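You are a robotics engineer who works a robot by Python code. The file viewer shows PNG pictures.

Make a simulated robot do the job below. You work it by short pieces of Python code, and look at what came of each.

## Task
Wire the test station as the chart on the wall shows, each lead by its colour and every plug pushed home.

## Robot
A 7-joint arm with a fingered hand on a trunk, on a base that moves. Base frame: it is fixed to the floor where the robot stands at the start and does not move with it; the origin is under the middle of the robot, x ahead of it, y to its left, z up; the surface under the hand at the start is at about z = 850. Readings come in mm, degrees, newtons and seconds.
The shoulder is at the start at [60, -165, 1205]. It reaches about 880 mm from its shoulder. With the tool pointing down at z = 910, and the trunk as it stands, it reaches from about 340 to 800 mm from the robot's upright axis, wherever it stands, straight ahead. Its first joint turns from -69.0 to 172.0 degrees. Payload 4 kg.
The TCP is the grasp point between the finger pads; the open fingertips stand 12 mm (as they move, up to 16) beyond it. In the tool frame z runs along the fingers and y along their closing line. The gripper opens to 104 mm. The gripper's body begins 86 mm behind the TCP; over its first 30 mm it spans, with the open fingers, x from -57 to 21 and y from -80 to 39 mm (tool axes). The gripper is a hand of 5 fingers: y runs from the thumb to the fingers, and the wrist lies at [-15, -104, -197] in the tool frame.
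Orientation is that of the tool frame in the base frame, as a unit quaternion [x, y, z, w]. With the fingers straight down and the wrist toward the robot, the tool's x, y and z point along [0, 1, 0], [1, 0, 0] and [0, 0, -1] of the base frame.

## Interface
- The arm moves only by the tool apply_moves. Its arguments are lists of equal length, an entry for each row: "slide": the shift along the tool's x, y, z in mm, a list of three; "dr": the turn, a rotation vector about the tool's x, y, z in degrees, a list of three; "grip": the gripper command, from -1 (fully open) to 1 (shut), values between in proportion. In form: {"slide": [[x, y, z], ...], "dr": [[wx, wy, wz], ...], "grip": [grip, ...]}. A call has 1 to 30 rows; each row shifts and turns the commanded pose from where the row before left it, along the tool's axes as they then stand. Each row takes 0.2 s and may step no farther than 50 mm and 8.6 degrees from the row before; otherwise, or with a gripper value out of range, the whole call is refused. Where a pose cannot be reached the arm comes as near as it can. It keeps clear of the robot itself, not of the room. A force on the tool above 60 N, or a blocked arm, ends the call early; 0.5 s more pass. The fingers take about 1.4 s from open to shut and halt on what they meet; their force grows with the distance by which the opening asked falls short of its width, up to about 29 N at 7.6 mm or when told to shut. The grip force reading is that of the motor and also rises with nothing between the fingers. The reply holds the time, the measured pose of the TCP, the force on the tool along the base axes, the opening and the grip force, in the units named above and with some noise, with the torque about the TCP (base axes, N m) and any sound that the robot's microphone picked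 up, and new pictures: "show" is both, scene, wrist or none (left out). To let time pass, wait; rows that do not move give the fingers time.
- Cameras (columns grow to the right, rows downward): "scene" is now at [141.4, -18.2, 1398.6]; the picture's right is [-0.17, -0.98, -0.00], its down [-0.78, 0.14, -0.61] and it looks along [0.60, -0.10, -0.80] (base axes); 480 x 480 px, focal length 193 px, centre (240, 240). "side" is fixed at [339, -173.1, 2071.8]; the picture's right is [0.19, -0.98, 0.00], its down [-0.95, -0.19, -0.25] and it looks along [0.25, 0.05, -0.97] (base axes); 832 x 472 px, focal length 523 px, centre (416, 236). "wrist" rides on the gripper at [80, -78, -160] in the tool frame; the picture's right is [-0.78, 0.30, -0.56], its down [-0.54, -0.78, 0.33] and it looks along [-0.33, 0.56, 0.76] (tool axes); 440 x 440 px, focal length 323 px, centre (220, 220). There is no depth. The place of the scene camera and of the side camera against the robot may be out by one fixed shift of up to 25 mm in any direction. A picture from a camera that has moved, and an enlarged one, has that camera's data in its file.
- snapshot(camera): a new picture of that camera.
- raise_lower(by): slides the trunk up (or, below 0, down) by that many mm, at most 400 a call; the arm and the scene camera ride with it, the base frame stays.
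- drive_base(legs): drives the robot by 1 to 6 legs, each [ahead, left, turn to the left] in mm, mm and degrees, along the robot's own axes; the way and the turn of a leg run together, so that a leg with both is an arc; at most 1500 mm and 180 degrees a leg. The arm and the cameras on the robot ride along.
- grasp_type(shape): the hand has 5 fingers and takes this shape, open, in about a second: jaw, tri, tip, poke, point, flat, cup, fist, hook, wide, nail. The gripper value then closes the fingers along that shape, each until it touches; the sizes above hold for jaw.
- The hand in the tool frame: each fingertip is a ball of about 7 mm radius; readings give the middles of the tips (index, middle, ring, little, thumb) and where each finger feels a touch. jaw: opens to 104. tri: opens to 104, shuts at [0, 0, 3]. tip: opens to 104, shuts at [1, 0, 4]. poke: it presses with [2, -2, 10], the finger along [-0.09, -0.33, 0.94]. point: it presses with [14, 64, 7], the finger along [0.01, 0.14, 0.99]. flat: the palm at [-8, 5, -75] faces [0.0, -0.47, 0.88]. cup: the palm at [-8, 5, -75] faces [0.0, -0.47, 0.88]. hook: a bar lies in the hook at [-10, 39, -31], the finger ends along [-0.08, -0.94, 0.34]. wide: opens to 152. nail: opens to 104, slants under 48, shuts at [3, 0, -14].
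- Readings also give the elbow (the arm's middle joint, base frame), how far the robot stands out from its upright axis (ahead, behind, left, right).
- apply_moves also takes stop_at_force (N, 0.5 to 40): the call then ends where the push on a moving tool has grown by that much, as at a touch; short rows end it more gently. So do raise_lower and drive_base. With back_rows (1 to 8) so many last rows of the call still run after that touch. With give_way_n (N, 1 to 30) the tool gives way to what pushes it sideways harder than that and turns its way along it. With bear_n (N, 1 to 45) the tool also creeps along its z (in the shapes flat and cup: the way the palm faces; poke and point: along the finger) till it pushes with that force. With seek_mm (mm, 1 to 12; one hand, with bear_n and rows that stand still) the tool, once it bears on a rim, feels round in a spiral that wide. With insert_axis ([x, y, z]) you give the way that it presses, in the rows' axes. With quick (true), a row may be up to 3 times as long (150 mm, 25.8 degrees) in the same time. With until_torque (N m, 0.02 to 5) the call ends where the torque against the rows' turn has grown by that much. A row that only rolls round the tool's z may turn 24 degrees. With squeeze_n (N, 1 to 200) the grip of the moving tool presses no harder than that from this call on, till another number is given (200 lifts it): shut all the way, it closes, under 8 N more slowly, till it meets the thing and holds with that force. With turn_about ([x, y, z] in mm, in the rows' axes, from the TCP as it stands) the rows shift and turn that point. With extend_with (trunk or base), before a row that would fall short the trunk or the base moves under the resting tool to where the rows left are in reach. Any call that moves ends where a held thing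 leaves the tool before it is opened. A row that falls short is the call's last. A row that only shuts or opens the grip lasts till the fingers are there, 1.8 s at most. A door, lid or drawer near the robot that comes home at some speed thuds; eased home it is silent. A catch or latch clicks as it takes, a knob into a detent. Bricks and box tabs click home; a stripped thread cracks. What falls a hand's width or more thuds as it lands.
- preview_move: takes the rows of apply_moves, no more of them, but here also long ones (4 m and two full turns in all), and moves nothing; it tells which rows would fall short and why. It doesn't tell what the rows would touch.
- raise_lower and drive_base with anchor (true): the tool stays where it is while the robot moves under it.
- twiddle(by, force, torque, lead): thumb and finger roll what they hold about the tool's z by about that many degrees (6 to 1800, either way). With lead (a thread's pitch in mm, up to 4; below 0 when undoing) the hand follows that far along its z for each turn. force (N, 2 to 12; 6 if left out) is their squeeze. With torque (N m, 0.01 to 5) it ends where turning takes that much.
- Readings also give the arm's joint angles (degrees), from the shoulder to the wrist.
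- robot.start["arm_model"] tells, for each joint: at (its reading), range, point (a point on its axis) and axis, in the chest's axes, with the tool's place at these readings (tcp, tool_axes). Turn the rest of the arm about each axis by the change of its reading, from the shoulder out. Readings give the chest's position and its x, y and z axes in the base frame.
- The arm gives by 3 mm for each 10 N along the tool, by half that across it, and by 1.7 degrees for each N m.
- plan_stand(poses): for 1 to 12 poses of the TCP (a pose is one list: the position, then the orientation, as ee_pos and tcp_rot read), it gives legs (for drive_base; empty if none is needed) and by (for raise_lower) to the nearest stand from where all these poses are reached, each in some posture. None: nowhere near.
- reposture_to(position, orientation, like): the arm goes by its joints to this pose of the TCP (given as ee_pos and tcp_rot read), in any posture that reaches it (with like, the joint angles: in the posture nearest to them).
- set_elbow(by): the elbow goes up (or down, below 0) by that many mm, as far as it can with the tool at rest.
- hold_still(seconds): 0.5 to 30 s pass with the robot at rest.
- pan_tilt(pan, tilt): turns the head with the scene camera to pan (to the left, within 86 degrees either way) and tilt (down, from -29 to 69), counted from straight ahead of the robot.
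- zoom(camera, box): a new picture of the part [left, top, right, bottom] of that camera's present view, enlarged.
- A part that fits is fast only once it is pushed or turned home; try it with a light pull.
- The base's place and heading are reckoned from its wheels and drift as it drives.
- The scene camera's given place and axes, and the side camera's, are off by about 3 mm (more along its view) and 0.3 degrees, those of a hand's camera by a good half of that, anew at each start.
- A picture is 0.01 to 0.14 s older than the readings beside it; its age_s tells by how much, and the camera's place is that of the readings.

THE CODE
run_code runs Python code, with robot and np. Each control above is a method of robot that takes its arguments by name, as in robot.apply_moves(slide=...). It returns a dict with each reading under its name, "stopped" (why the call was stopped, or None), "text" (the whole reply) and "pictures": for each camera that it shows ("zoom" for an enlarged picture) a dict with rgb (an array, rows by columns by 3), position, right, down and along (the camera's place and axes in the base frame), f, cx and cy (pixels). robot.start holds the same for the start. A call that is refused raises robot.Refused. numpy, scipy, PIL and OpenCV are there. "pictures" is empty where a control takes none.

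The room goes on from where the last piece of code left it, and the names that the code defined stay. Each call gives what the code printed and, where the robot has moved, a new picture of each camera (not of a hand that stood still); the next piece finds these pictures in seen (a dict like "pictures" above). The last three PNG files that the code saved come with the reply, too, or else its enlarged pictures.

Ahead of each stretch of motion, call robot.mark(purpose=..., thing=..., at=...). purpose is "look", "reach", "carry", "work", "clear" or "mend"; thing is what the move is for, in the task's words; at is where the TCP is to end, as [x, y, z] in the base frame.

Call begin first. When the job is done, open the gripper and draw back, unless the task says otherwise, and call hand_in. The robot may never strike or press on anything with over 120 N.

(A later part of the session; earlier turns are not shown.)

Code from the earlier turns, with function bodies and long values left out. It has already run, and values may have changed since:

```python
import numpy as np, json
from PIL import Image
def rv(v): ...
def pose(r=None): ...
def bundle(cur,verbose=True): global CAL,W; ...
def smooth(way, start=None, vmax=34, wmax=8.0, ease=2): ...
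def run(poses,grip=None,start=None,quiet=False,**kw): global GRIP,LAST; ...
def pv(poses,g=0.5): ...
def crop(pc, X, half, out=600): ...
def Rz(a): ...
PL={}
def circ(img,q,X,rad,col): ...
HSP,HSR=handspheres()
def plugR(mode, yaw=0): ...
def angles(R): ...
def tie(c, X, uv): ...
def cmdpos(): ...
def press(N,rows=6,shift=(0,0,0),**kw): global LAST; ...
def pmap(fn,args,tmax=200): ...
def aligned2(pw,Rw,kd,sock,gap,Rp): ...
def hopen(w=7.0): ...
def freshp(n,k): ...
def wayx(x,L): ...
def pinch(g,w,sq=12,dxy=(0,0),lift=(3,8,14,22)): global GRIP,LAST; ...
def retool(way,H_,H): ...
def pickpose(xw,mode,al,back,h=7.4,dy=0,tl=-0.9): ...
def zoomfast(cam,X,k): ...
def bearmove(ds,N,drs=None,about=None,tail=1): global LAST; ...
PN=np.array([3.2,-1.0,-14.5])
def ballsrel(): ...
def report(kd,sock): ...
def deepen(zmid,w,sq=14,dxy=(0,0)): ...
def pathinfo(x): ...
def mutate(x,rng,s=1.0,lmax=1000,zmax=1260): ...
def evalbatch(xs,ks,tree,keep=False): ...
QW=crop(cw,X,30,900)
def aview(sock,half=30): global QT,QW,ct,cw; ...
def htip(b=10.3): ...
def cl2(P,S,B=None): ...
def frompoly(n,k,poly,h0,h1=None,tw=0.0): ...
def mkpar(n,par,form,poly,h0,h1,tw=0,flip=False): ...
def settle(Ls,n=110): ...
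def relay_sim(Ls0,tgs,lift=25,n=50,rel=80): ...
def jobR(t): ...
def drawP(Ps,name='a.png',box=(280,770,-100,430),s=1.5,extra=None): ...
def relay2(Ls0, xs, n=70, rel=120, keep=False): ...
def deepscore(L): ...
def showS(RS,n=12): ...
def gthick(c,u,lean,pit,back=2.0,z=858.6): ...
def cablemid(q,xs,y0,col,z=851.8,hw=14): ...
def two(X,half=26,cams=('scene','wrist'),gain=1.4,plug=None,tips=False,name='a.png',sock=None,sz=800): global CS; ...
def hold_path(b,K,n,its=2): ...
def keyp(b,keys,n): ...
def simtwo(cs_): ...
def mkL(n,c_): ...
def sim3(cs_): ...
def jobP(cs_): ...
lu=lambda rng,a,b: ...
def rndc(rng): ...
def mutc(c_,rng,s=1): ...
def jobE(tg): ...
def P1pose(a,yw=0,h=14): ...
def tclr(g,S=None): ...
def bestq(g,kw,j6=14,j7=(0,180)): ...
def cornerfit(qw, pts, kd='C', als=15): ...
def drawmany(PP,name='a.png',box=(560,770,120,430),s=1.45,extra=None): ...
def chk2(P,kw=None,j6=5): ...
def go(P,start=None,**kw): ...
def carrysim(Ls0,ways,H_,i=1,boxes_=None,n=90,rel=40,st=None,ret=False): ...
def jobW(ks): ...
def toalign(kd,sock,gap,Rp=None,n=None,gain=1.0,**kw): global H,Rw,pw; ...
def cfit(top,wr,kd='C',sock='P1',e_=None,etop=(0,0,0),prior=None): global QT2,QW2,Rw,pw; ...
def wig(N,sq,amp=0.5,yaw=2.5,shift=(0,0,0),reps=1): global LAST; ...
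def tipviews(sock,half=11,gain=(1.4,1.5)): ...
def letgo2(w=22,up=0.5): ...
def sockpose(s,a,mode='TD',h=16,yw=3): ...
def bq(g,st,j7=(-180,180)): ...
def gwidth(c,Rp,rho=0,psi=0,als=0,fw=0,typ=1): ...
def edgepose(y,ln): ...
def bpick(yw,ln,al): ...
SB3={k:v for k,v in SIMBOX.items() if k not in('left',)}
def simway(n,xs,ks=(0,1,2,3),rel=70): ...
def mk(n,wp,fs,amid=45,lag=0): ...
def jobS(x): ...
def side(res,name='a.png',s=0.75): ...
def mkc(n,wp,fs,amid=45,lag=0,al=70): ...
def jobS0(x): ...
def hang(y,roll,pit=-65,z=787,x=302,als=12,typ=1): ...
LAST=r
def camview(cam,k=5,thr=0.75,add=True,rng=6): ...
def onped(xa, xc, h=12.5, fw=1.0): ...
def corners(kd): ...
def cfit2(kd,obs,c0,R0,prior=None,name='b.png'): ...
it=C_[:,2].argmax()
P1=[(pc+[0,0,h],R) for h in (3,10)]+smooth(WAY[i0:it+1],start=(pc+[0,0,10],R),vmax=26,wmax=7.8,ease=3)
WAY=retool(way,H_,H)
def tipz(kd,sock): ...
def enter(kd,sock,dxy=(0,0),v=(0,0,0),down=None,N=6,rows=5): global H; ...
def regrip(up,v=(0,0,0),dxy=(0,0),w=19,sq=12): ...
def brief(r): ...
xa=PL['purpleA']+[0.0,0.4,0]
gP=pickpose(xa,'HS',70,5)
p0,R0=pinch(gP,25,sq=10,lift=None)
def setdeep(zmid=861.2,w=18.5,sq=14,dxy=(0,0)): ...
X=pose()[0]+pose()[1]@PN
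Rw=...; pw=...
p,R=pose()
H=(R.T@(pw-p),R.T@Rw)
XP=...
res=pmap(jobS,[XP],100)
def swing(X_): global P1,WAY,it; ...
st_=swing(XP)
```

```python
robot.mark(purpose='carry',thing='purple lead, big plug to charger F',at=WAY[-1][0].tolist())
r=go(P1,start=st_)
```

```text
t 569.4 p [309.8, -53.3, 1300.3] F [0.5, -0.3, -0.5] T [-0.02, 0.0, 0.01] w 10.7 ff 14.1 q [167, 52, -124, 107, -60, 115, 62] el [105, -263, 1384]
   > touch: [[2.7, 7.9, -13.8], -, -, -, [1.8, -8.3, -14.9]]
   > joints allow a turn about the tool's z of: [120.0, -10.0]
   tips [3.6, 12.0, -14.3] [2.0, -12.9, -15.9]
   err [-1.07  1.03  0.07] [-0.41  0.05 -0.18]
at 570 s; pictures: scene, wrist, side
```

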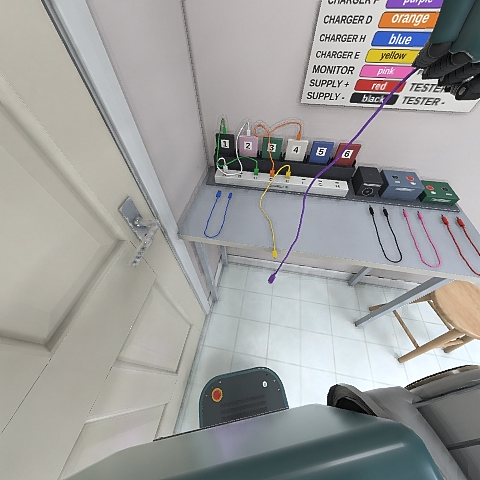

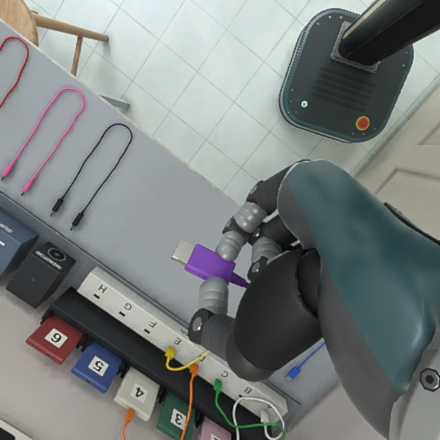

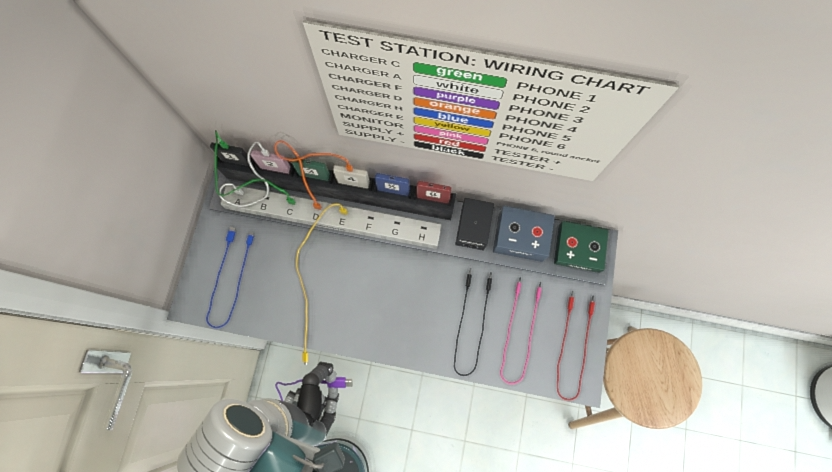

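```python
def sockgap(WAY,kd,sock,gap): return WAY
r=robot.hold_still(seconds=2.0); LAST=r
pc,R=cmdpos(),pose()[1]; P2=smooth(WAY[it+1:],start=(pc,R),vmax=22,wmax=7.8,ease=3)
r=go(P2,start=(pc,R)); p,R=pose(); pw,Rw=p+R@H[0],R@H[1]; report('A','F'); aview('F',36)
```

```text
t 584.8 p [673.5, 7.2, 928.7] F [0.1, -0.5, 1.2] T [0.02, -0.01, -0.01] w 10.1 ff 14.6 q [64, 59, -76, 72, -57, 8, 54] el [221, -247, 1083]
   > touch: [[2.8, 7.4, -13.4], -, -, -, [1.9, -8.3, -15.3]]
   > joints allow a turn about the tool's z of: [140.0, -210.0]
   tips [3.6, 12.2, -14.3] [2.0, -13.0, -14.3]
   err [ 0.88 -0.39  0.93] [ 0.25 -0.08  0.21]
tip-sock [ 0.92 -0.33  8.9 ] tilt [ 0.25 -0.08  0.21] in tool [  7.88  -0.9  -12.7 ]
at 586 s; pictures: scene, wrist, side, a.png
```

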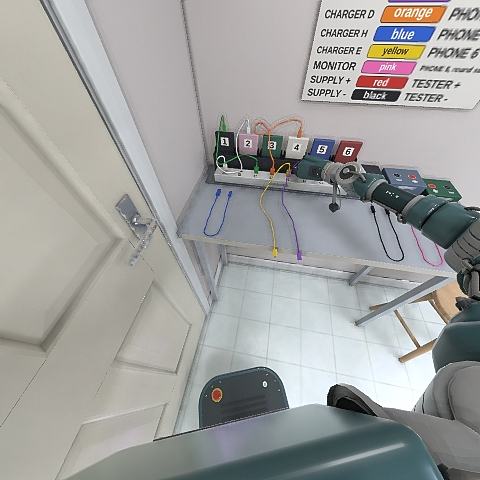

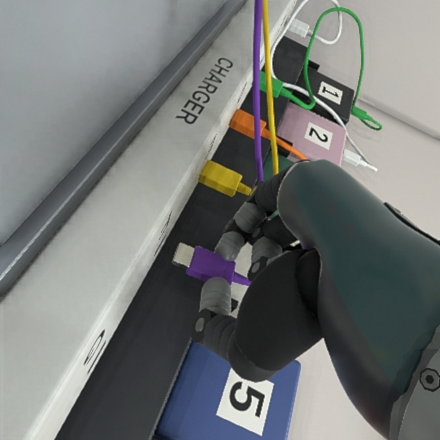

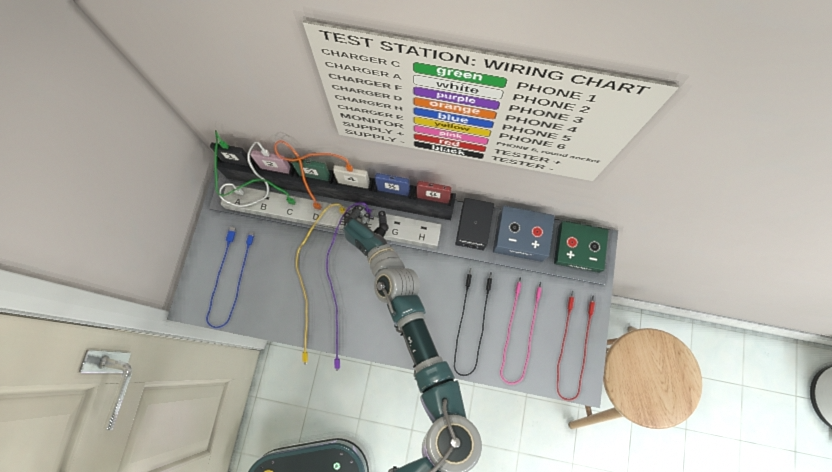

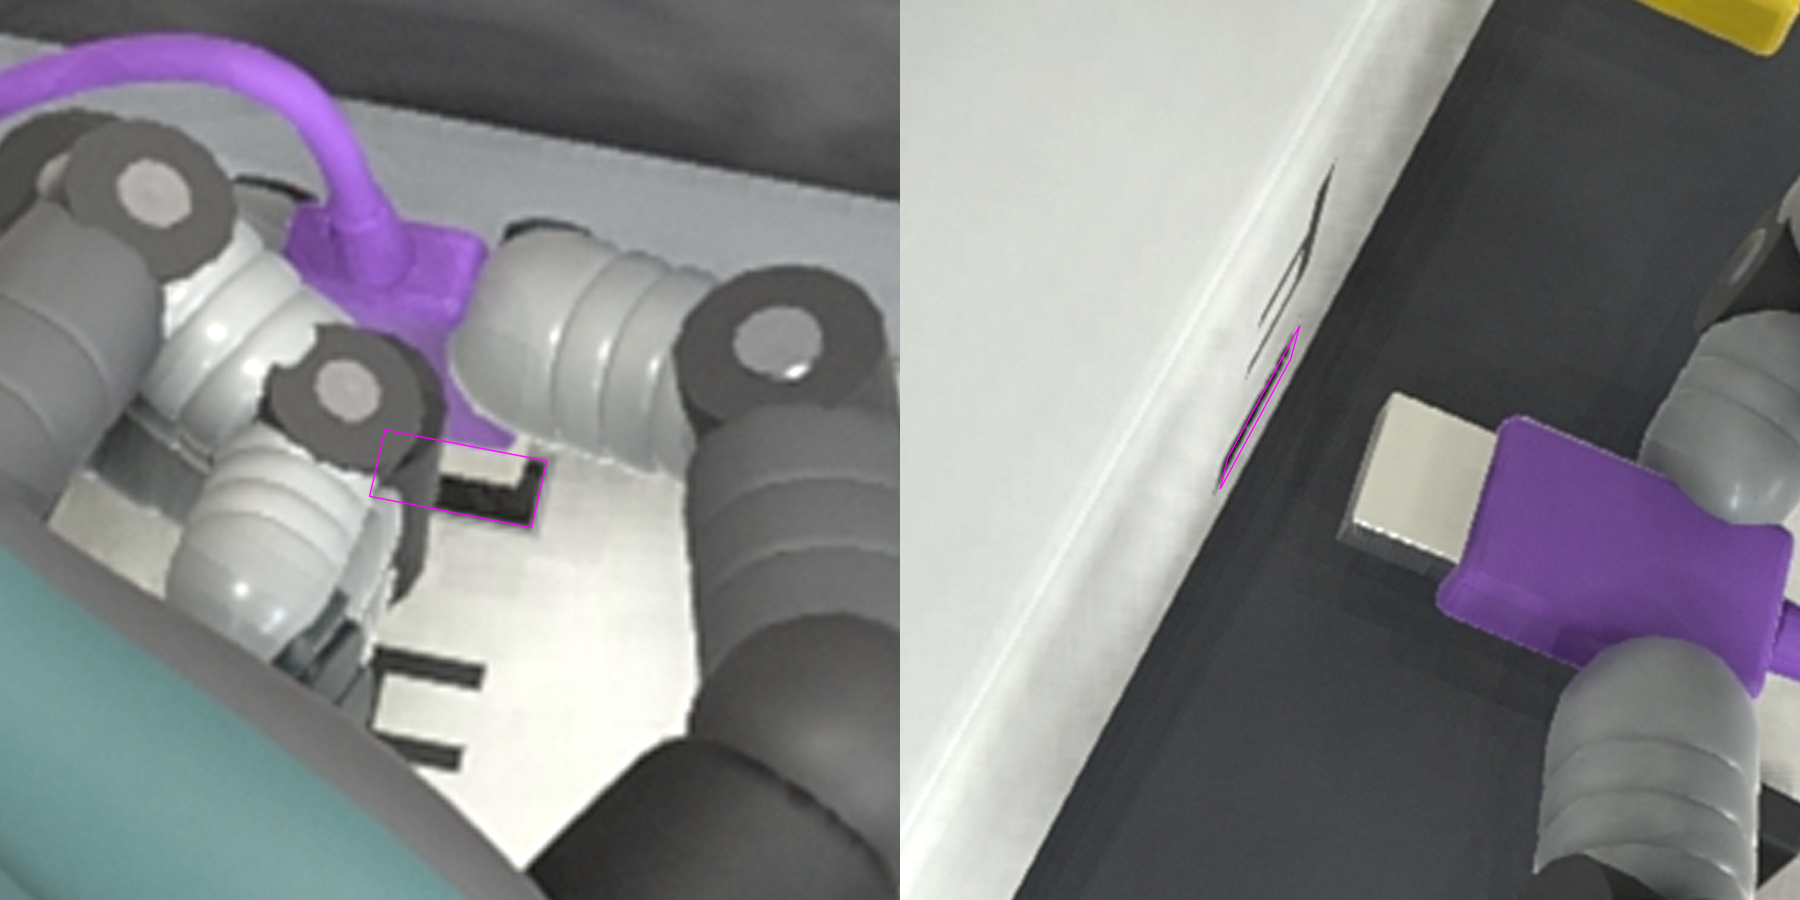

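```python
_,e=tie(QW,W['F'],(356,409)); print(e)
cfit(dict(rlb=(298,208),rrb=(484,238),rrf=(466,318),frf=(511,444),trf=(519,484)),dict(tlf=(496,394),trf=(451,520),trb=(441,538),flf=(612,418),frf=(560,575),frb=(539,606),rlf=(890,531)),'A','F')
```

```text
[-0.11  0.27  0.23]
fit [ 1.32  2.4   0.66 -7.06  7.13 -0.67] res [-0.1 -0.2 -0.1 -0.5 -1.5  0.3  1.3  3.9 -1.  -0.6 -0.4  1.1  0.4 -0.4 -0.6 -0.5  0.2 -1.5 -0.1  0.8 -2.2  0.6  1.5  0.7]
tip-sock [-0.5  -0.61  9.88] tilt [-6.79  7.06 -0.47] in tool [  6.68   1.44 -11.67]
at 586 s; pictures: a.png
```

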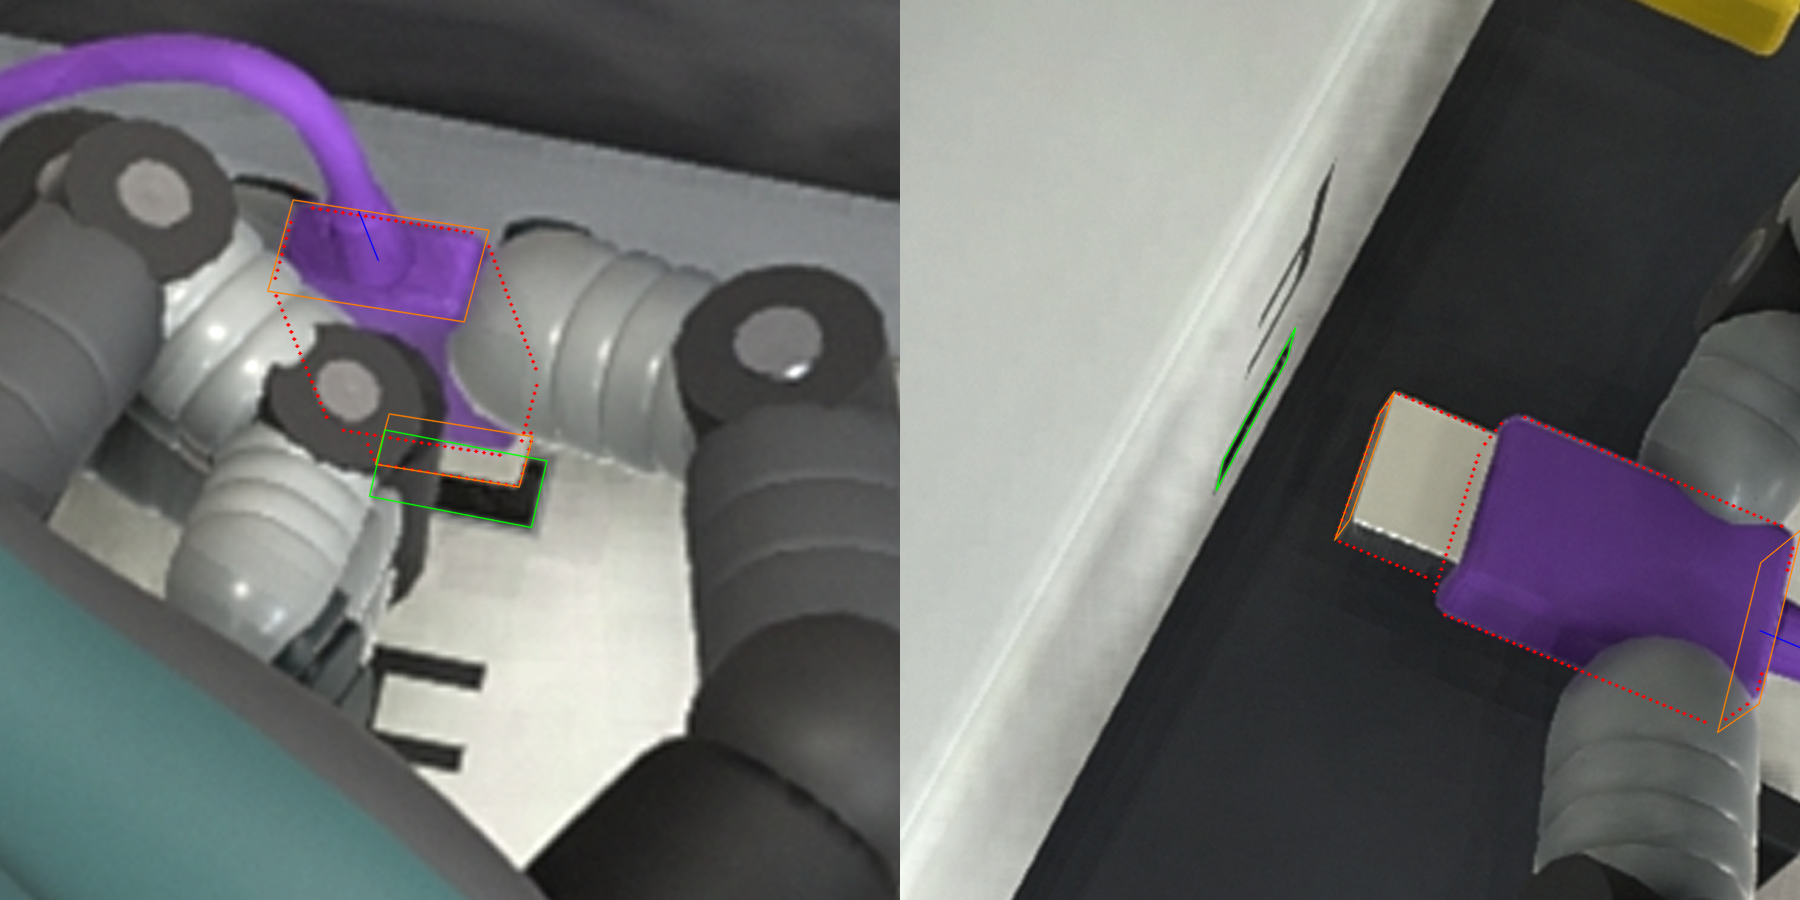

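```python
print([(HSP[i].round().tolist(),HSR[i]) for i in range(len(HSP)) if HSP[i][0]>40])
for ty in (0,2,4):
    g_,H=aligned2(pw,Rw,'A',W['F'],-13,rv([0,np.radians(ty),0])@plugR('')); print(ty,np.round(angles(g_[1])),g_[0]+g_[1]@[80,-78,-160],cl2([g_],hopen(0),SB3))
print(seen['scene']['position'])
z=zoomfast('scene',pose()[0]+pose()[1]@[80,-78,-160],6); q=crop(z,pose()[0]+pose()[1]@[80,-78,-160],50,700); im=q['rgb'].copy(); circ(im,q,pose()[0]+pose()[1]@[80,-78,-160],10,(255,0,0)); Image.fromarray(im).save('a.png')
```

```text
[([86.0, -88.0, -174.0], np.float64(18.0)), ([53.0, -88.0, -174.0], np.float64(7.0)), ([70.0, -88.0, -174.0], np.float64(7.0))]
0 [ 12. -86.   2.] [499.48 -74.81 859.27] {'table': (-12.4, 0, [86, -88, -174]), 'charger': (2.8, 0, [2, -39, -18])}
2 [ 14. -86.   2.] [498.8  -74.81 864.82] {'table': (-6.3, 0, [86, -88, -174]), 'charger': (3.0, 0, [2, -39, -18])}
4 [ 16. -86.   2.] [498.31 -74.81 870.39] {'table': (-0.2, 0, [86, -88, -174]), 'charger': (3.1, 0, [2, -39, -18])}
[ -17.2  119.2 1357.8]
at 590 s; pictures: a.png
```

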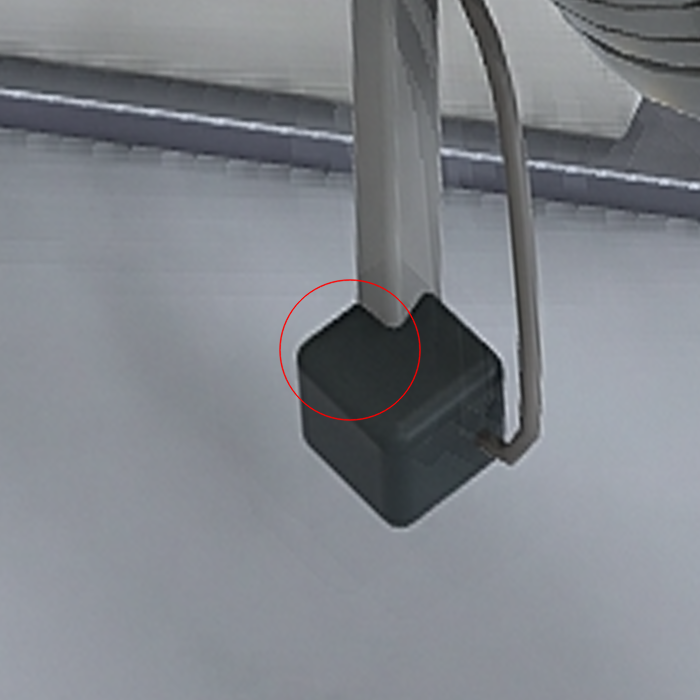

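```python
robot.mark(purpose='work',thing='purple big plug into charger F',at=(pose()[0]-[0,0,20]).tolist())
toalign('A','F',2.0,Rp=rv([0,np.radians(2.5),0])@plugR('')); aview('F',26)
```

```text
t 591.9 p [670.7, 6.9, 924.1] F [-0.5, -0.2, 0.1] T [0.02, 0.02, 0.02] w 10.0 ff 14.1 q [44, 54, -47, 71, -48, 12, 34] el [196, -242, 1022]
   > touch: [[3.3, 8.7, -13.6], -, -, -, [2.3, -8.2, -14.6]]
   > joints allow a turn about the tool's z of: [150.0, -210.0]
   tips [3.6, 12.2, -14.3] [1.0, -13.0, -15.5]
   err [-1.5   0.73  1.81] [-0.33  0.12 -0.16]
tip-sock [-1.37  1.84  4.1 ] tilt [-0.33  2.62 -0.17] in tool [  6.68   1.44 -11.67]
at 593 s; pictures: scene, wrist, side, a.png
```

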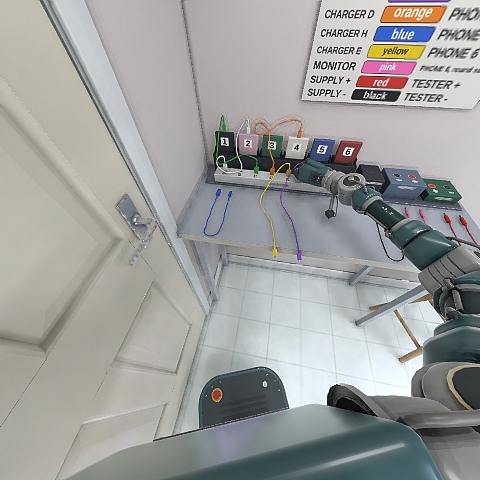

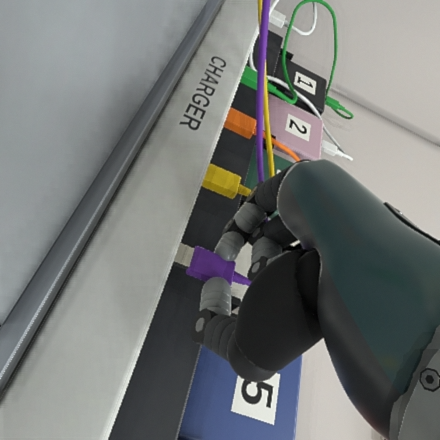

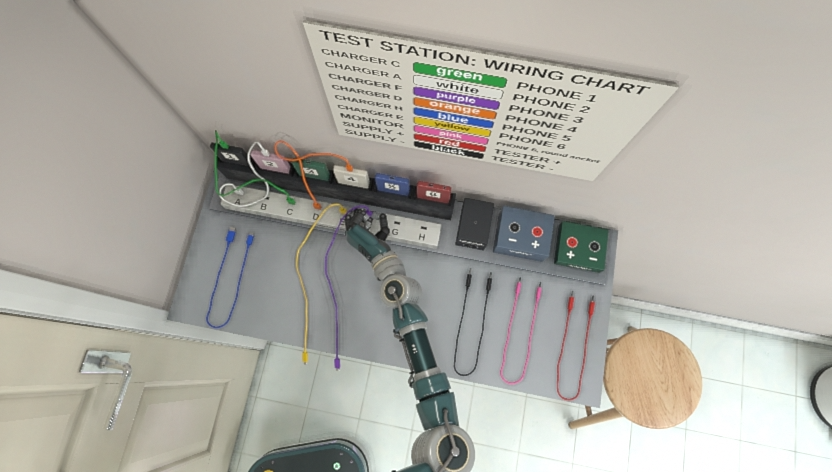

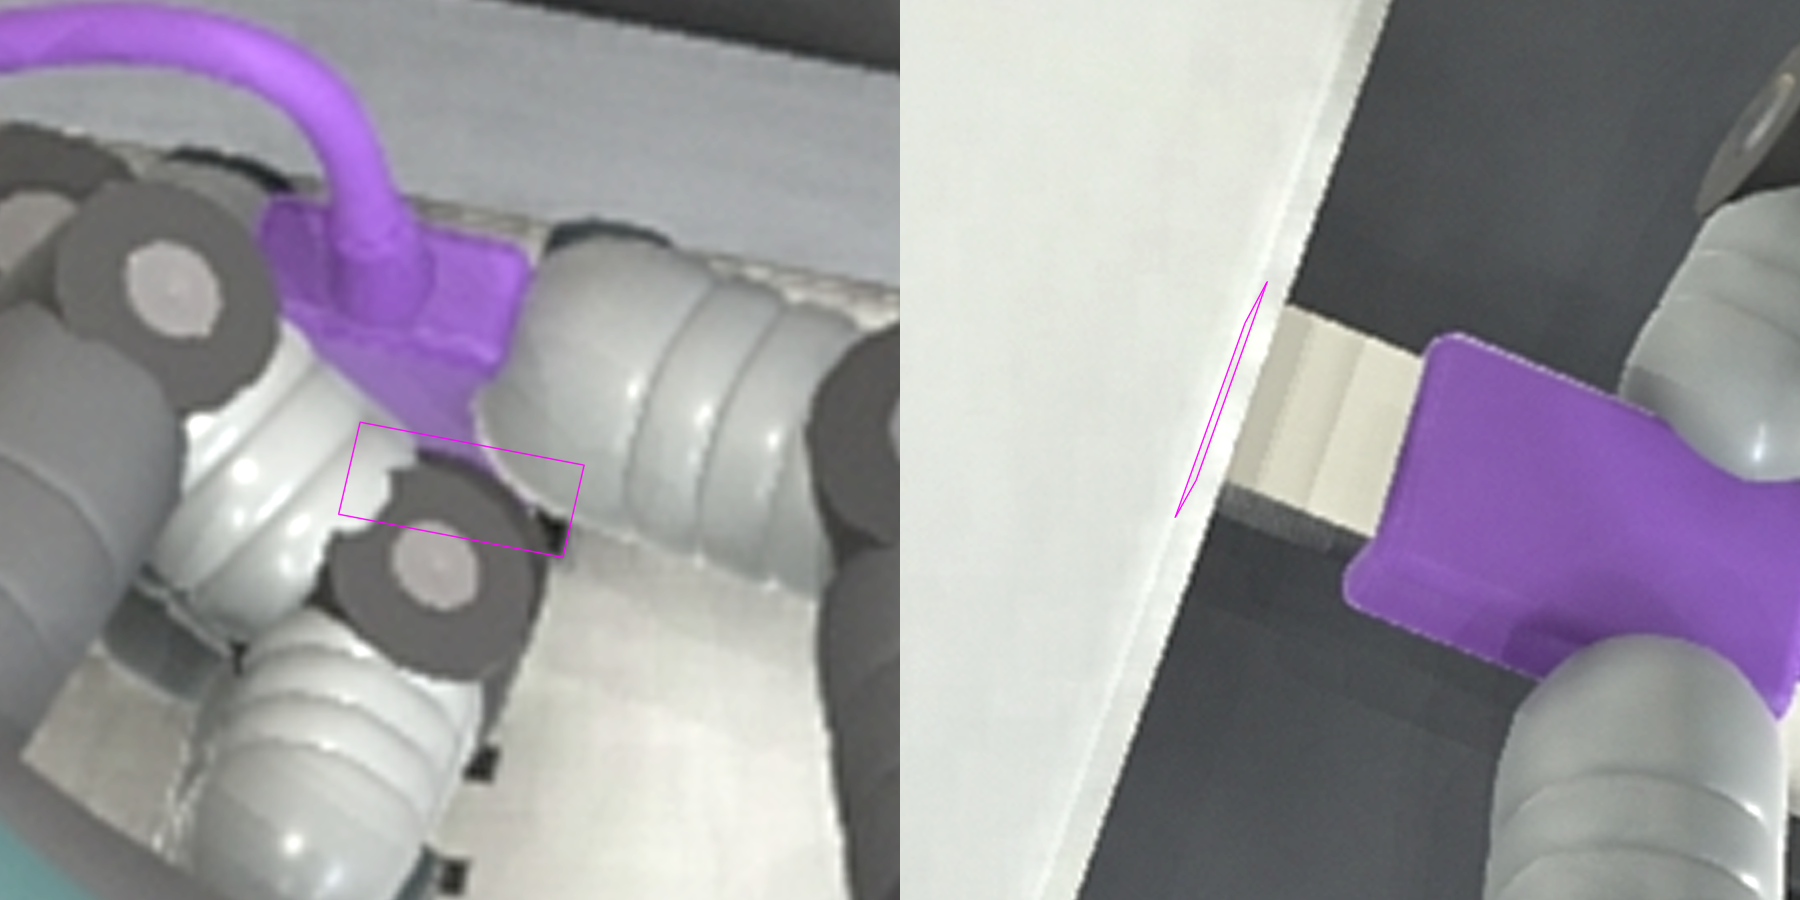

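```python
cfit(dict(rlb=(276,199),rrb=(528,248),rrf=(499,365)),dict(flf=(548,337),frf=(472,560),frb=(446,596)),'A','F',prior=[3,3,3,1,1,1.5])
```

```text
fit [ 1.22 -0.8  -2.34 -1.26 -1.45  0.  ] res [-1.6 -0.1  1.2 -0.3  1.4  0.2 -0.5 -2.5  2.7 -0.8 -0.2  1.5  0.4 -0.3 -0.8 -1.3 -1.4  0. ]
tip-sock [0.4  0.55 1.75] tilt [-1.58  1.16 -0.2 ] in tool [ 8.58  0.48 -9.92]
at 593 s; pictures: a.png
```

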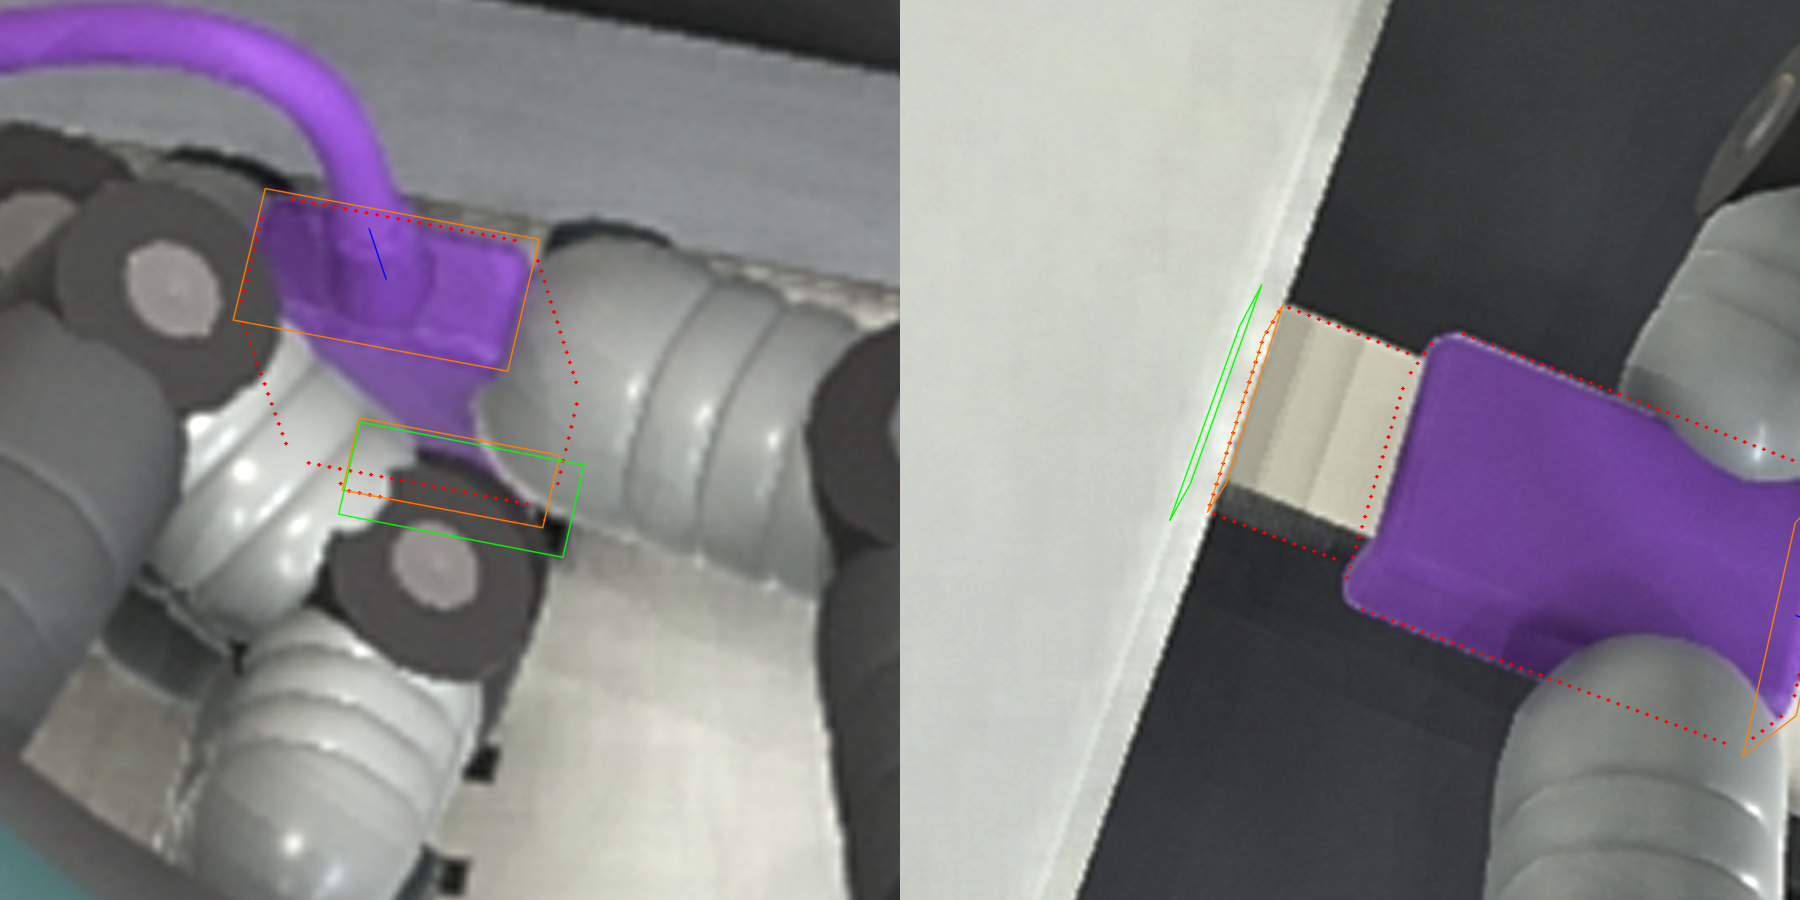

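```python
def refresh():
    s=robot.snapshot(camera='wrist')['pictures']['wrist']; p,R=pose(); pn=np.array(s['position'])-R@CAMT; print('pose moved',(pn-p).round(1)); LAST['ee_pos']=pn.tolist()
s=robot.snapshot(camera='wrist')['pictures']['wrist']; print({k:v for k,v in s.items() if k!='rgb'}); CAMT=np.array([80,-78,-160.]); refresh()
r=enter('A','F',dxy=(-0.4,-0.7),v=(1.0,0,0),N=7); aview('F',26)
```

```text
{'position': array([498.2, -72.3, 882.6]), 'right': array([-0.34,  0.24,  0.91]), 'down': array([ 0.48, -0.79,  0.38]), 'along': array([0.81, 0.57, 0.15]), 'f': 323.4, 'cx': 220.0, 'cy': 220.0, 'age_s': 0.039}
pose moved [ 1.2  0.3 -1.5]
t 599.7 p [673.1, 6.3, 919.1] F [-0.8, 0.7, 1.8] T [0.0, 0.04, 0.02] w 10.0 ff 13.7 q [42, 53, -44, 70, -47, 13, 32] el [195, -236, 1016]
   > touch: [[3.3, 8.5, -14.0], -, -, -, [1.7, -8.6, -15.7]]
   > joints allow a turn about the tool's z of: [150.0, -210.0]
   tips [3.6, 12.2, -14.3] [0.8, -12.8, -16.0]
   err [1.85 1.21 1.5 ] [-0.08 -0.06  0.12]
tip [ 1.66  0.04 -1.77]
t 600.8 p [671.8, 4.9, 916.1] F [0.2, 0.4, 5.0] T [0.01, 0.07, 0.0] w 10.0 ff 13.6 q [42, 52, -43, 70, -47, 13, 31] el [195, -235, 1012]
   > mean force: [-0.21, 0.41, 3.27]
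   > touch: [[2.9, 7.8, -14.5], -, -, -, [0.7, -7.3, -14.9]]
   > joints allow a turn about the tool's z of: [160.0, -210.0]
   tips [3.5, 12.4, -13.0] [0.8, -12.8, -16.0]
tip [ 0.43 -1.2  -4.8 ]
at 601 s; pictures: scene, wrist, side, a.png
```

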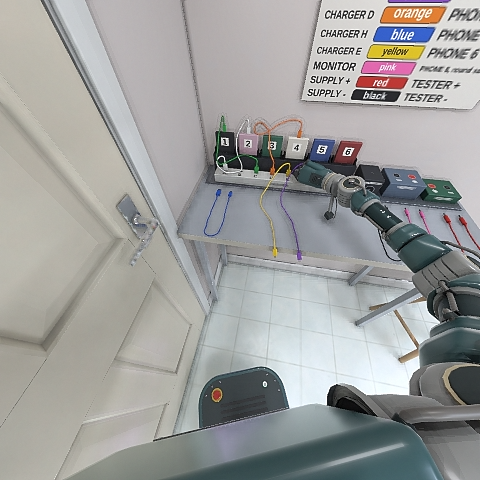

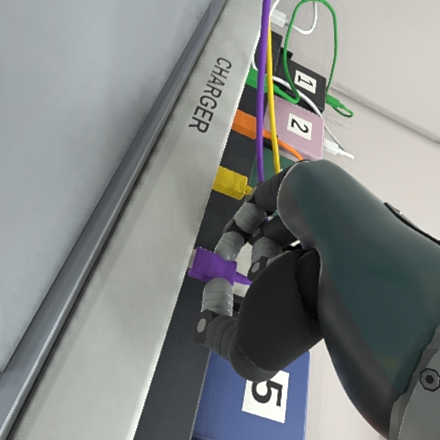

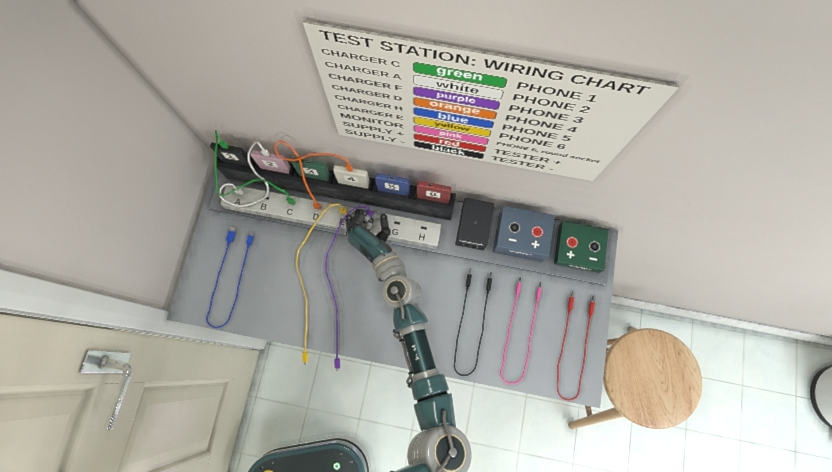

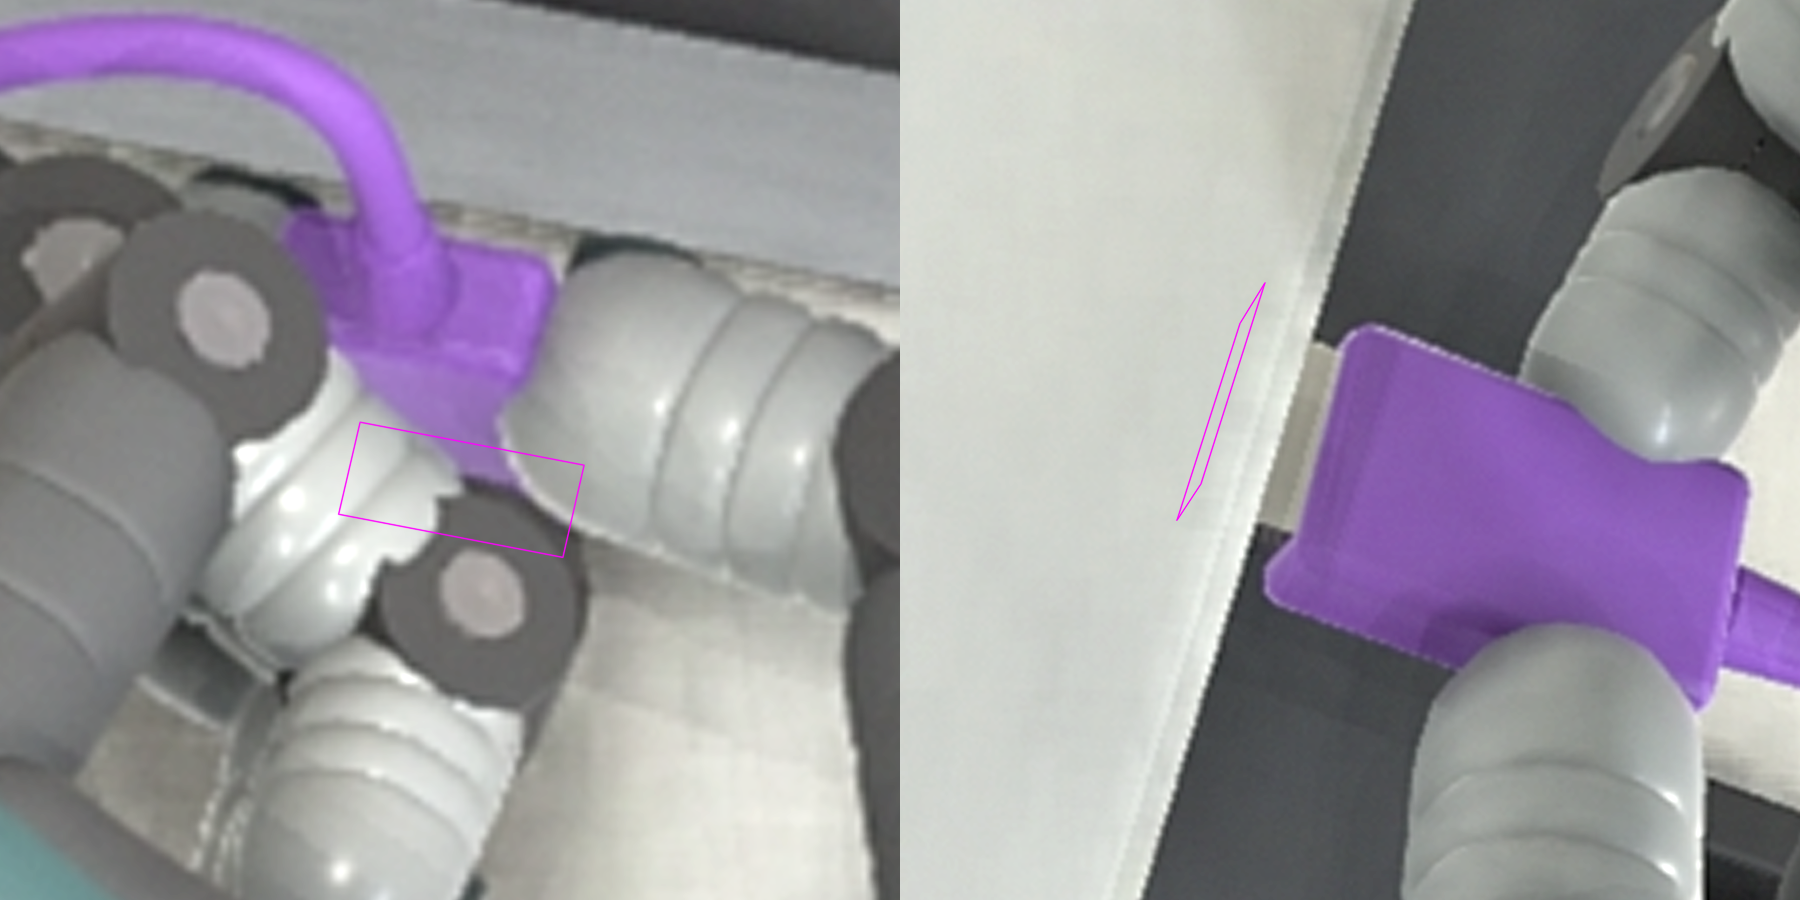

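```python
r=bearmove([(0,0,0)]*4,9,drs=[(0,1.6,0)]*4,about=PN,tail=1); print(np.round(angles(pose()[1])),pose()[0]+pose()[1]@CAMT)
r=press(16,rows=8,shift=(0,0,-1),squeeze_n=20); aview('F',26)
```

```text
t 602.2 p [671.9, 6.5, 913.0] F [1.3, 0.5, 9.1] T [0.01, 0.08, -0.02] w 10.0 ff 14.5 q [50, 56, -55, 69, -49, 13, 43] el [207, -238, 1040]
   > touch: [[3.6, 7.8, -14.0], -, -, -, [1.0, -7.7, -15.1]]
   > joints allow a turn about the tool's z of: [140.0, -220.0]
   tips [3.8, 12.0, -13.9] [-0.1, -13.7, -16.3]
[ 21. -85.   3.] [494.73 -71.86 889.45]
t 603.9 p [672.0, 5.0, 906.3] F [-0.9, 0.5, 14.6] T [0.1, 0.18, -0.01] w 10.1 ff 19.8 q [48, 54, -53, 68, -48, 14, 41] el [207, -238, 1034]
   > mean force: [-0.2, 1.78, 11.72]
   > touch: [[2.5, 8.9, -13.6], -, -, -, [-0.7, -6.8, -15.7]]
   > joints allow a turn about the tool's z of: [140.0, -220.0]
   > heard: snap
   tips [3.8, 12.0, -13.9] [-0.9, -10.8, -17.7]
at 604 s; pictures: scene, wrist, side, a.png
```

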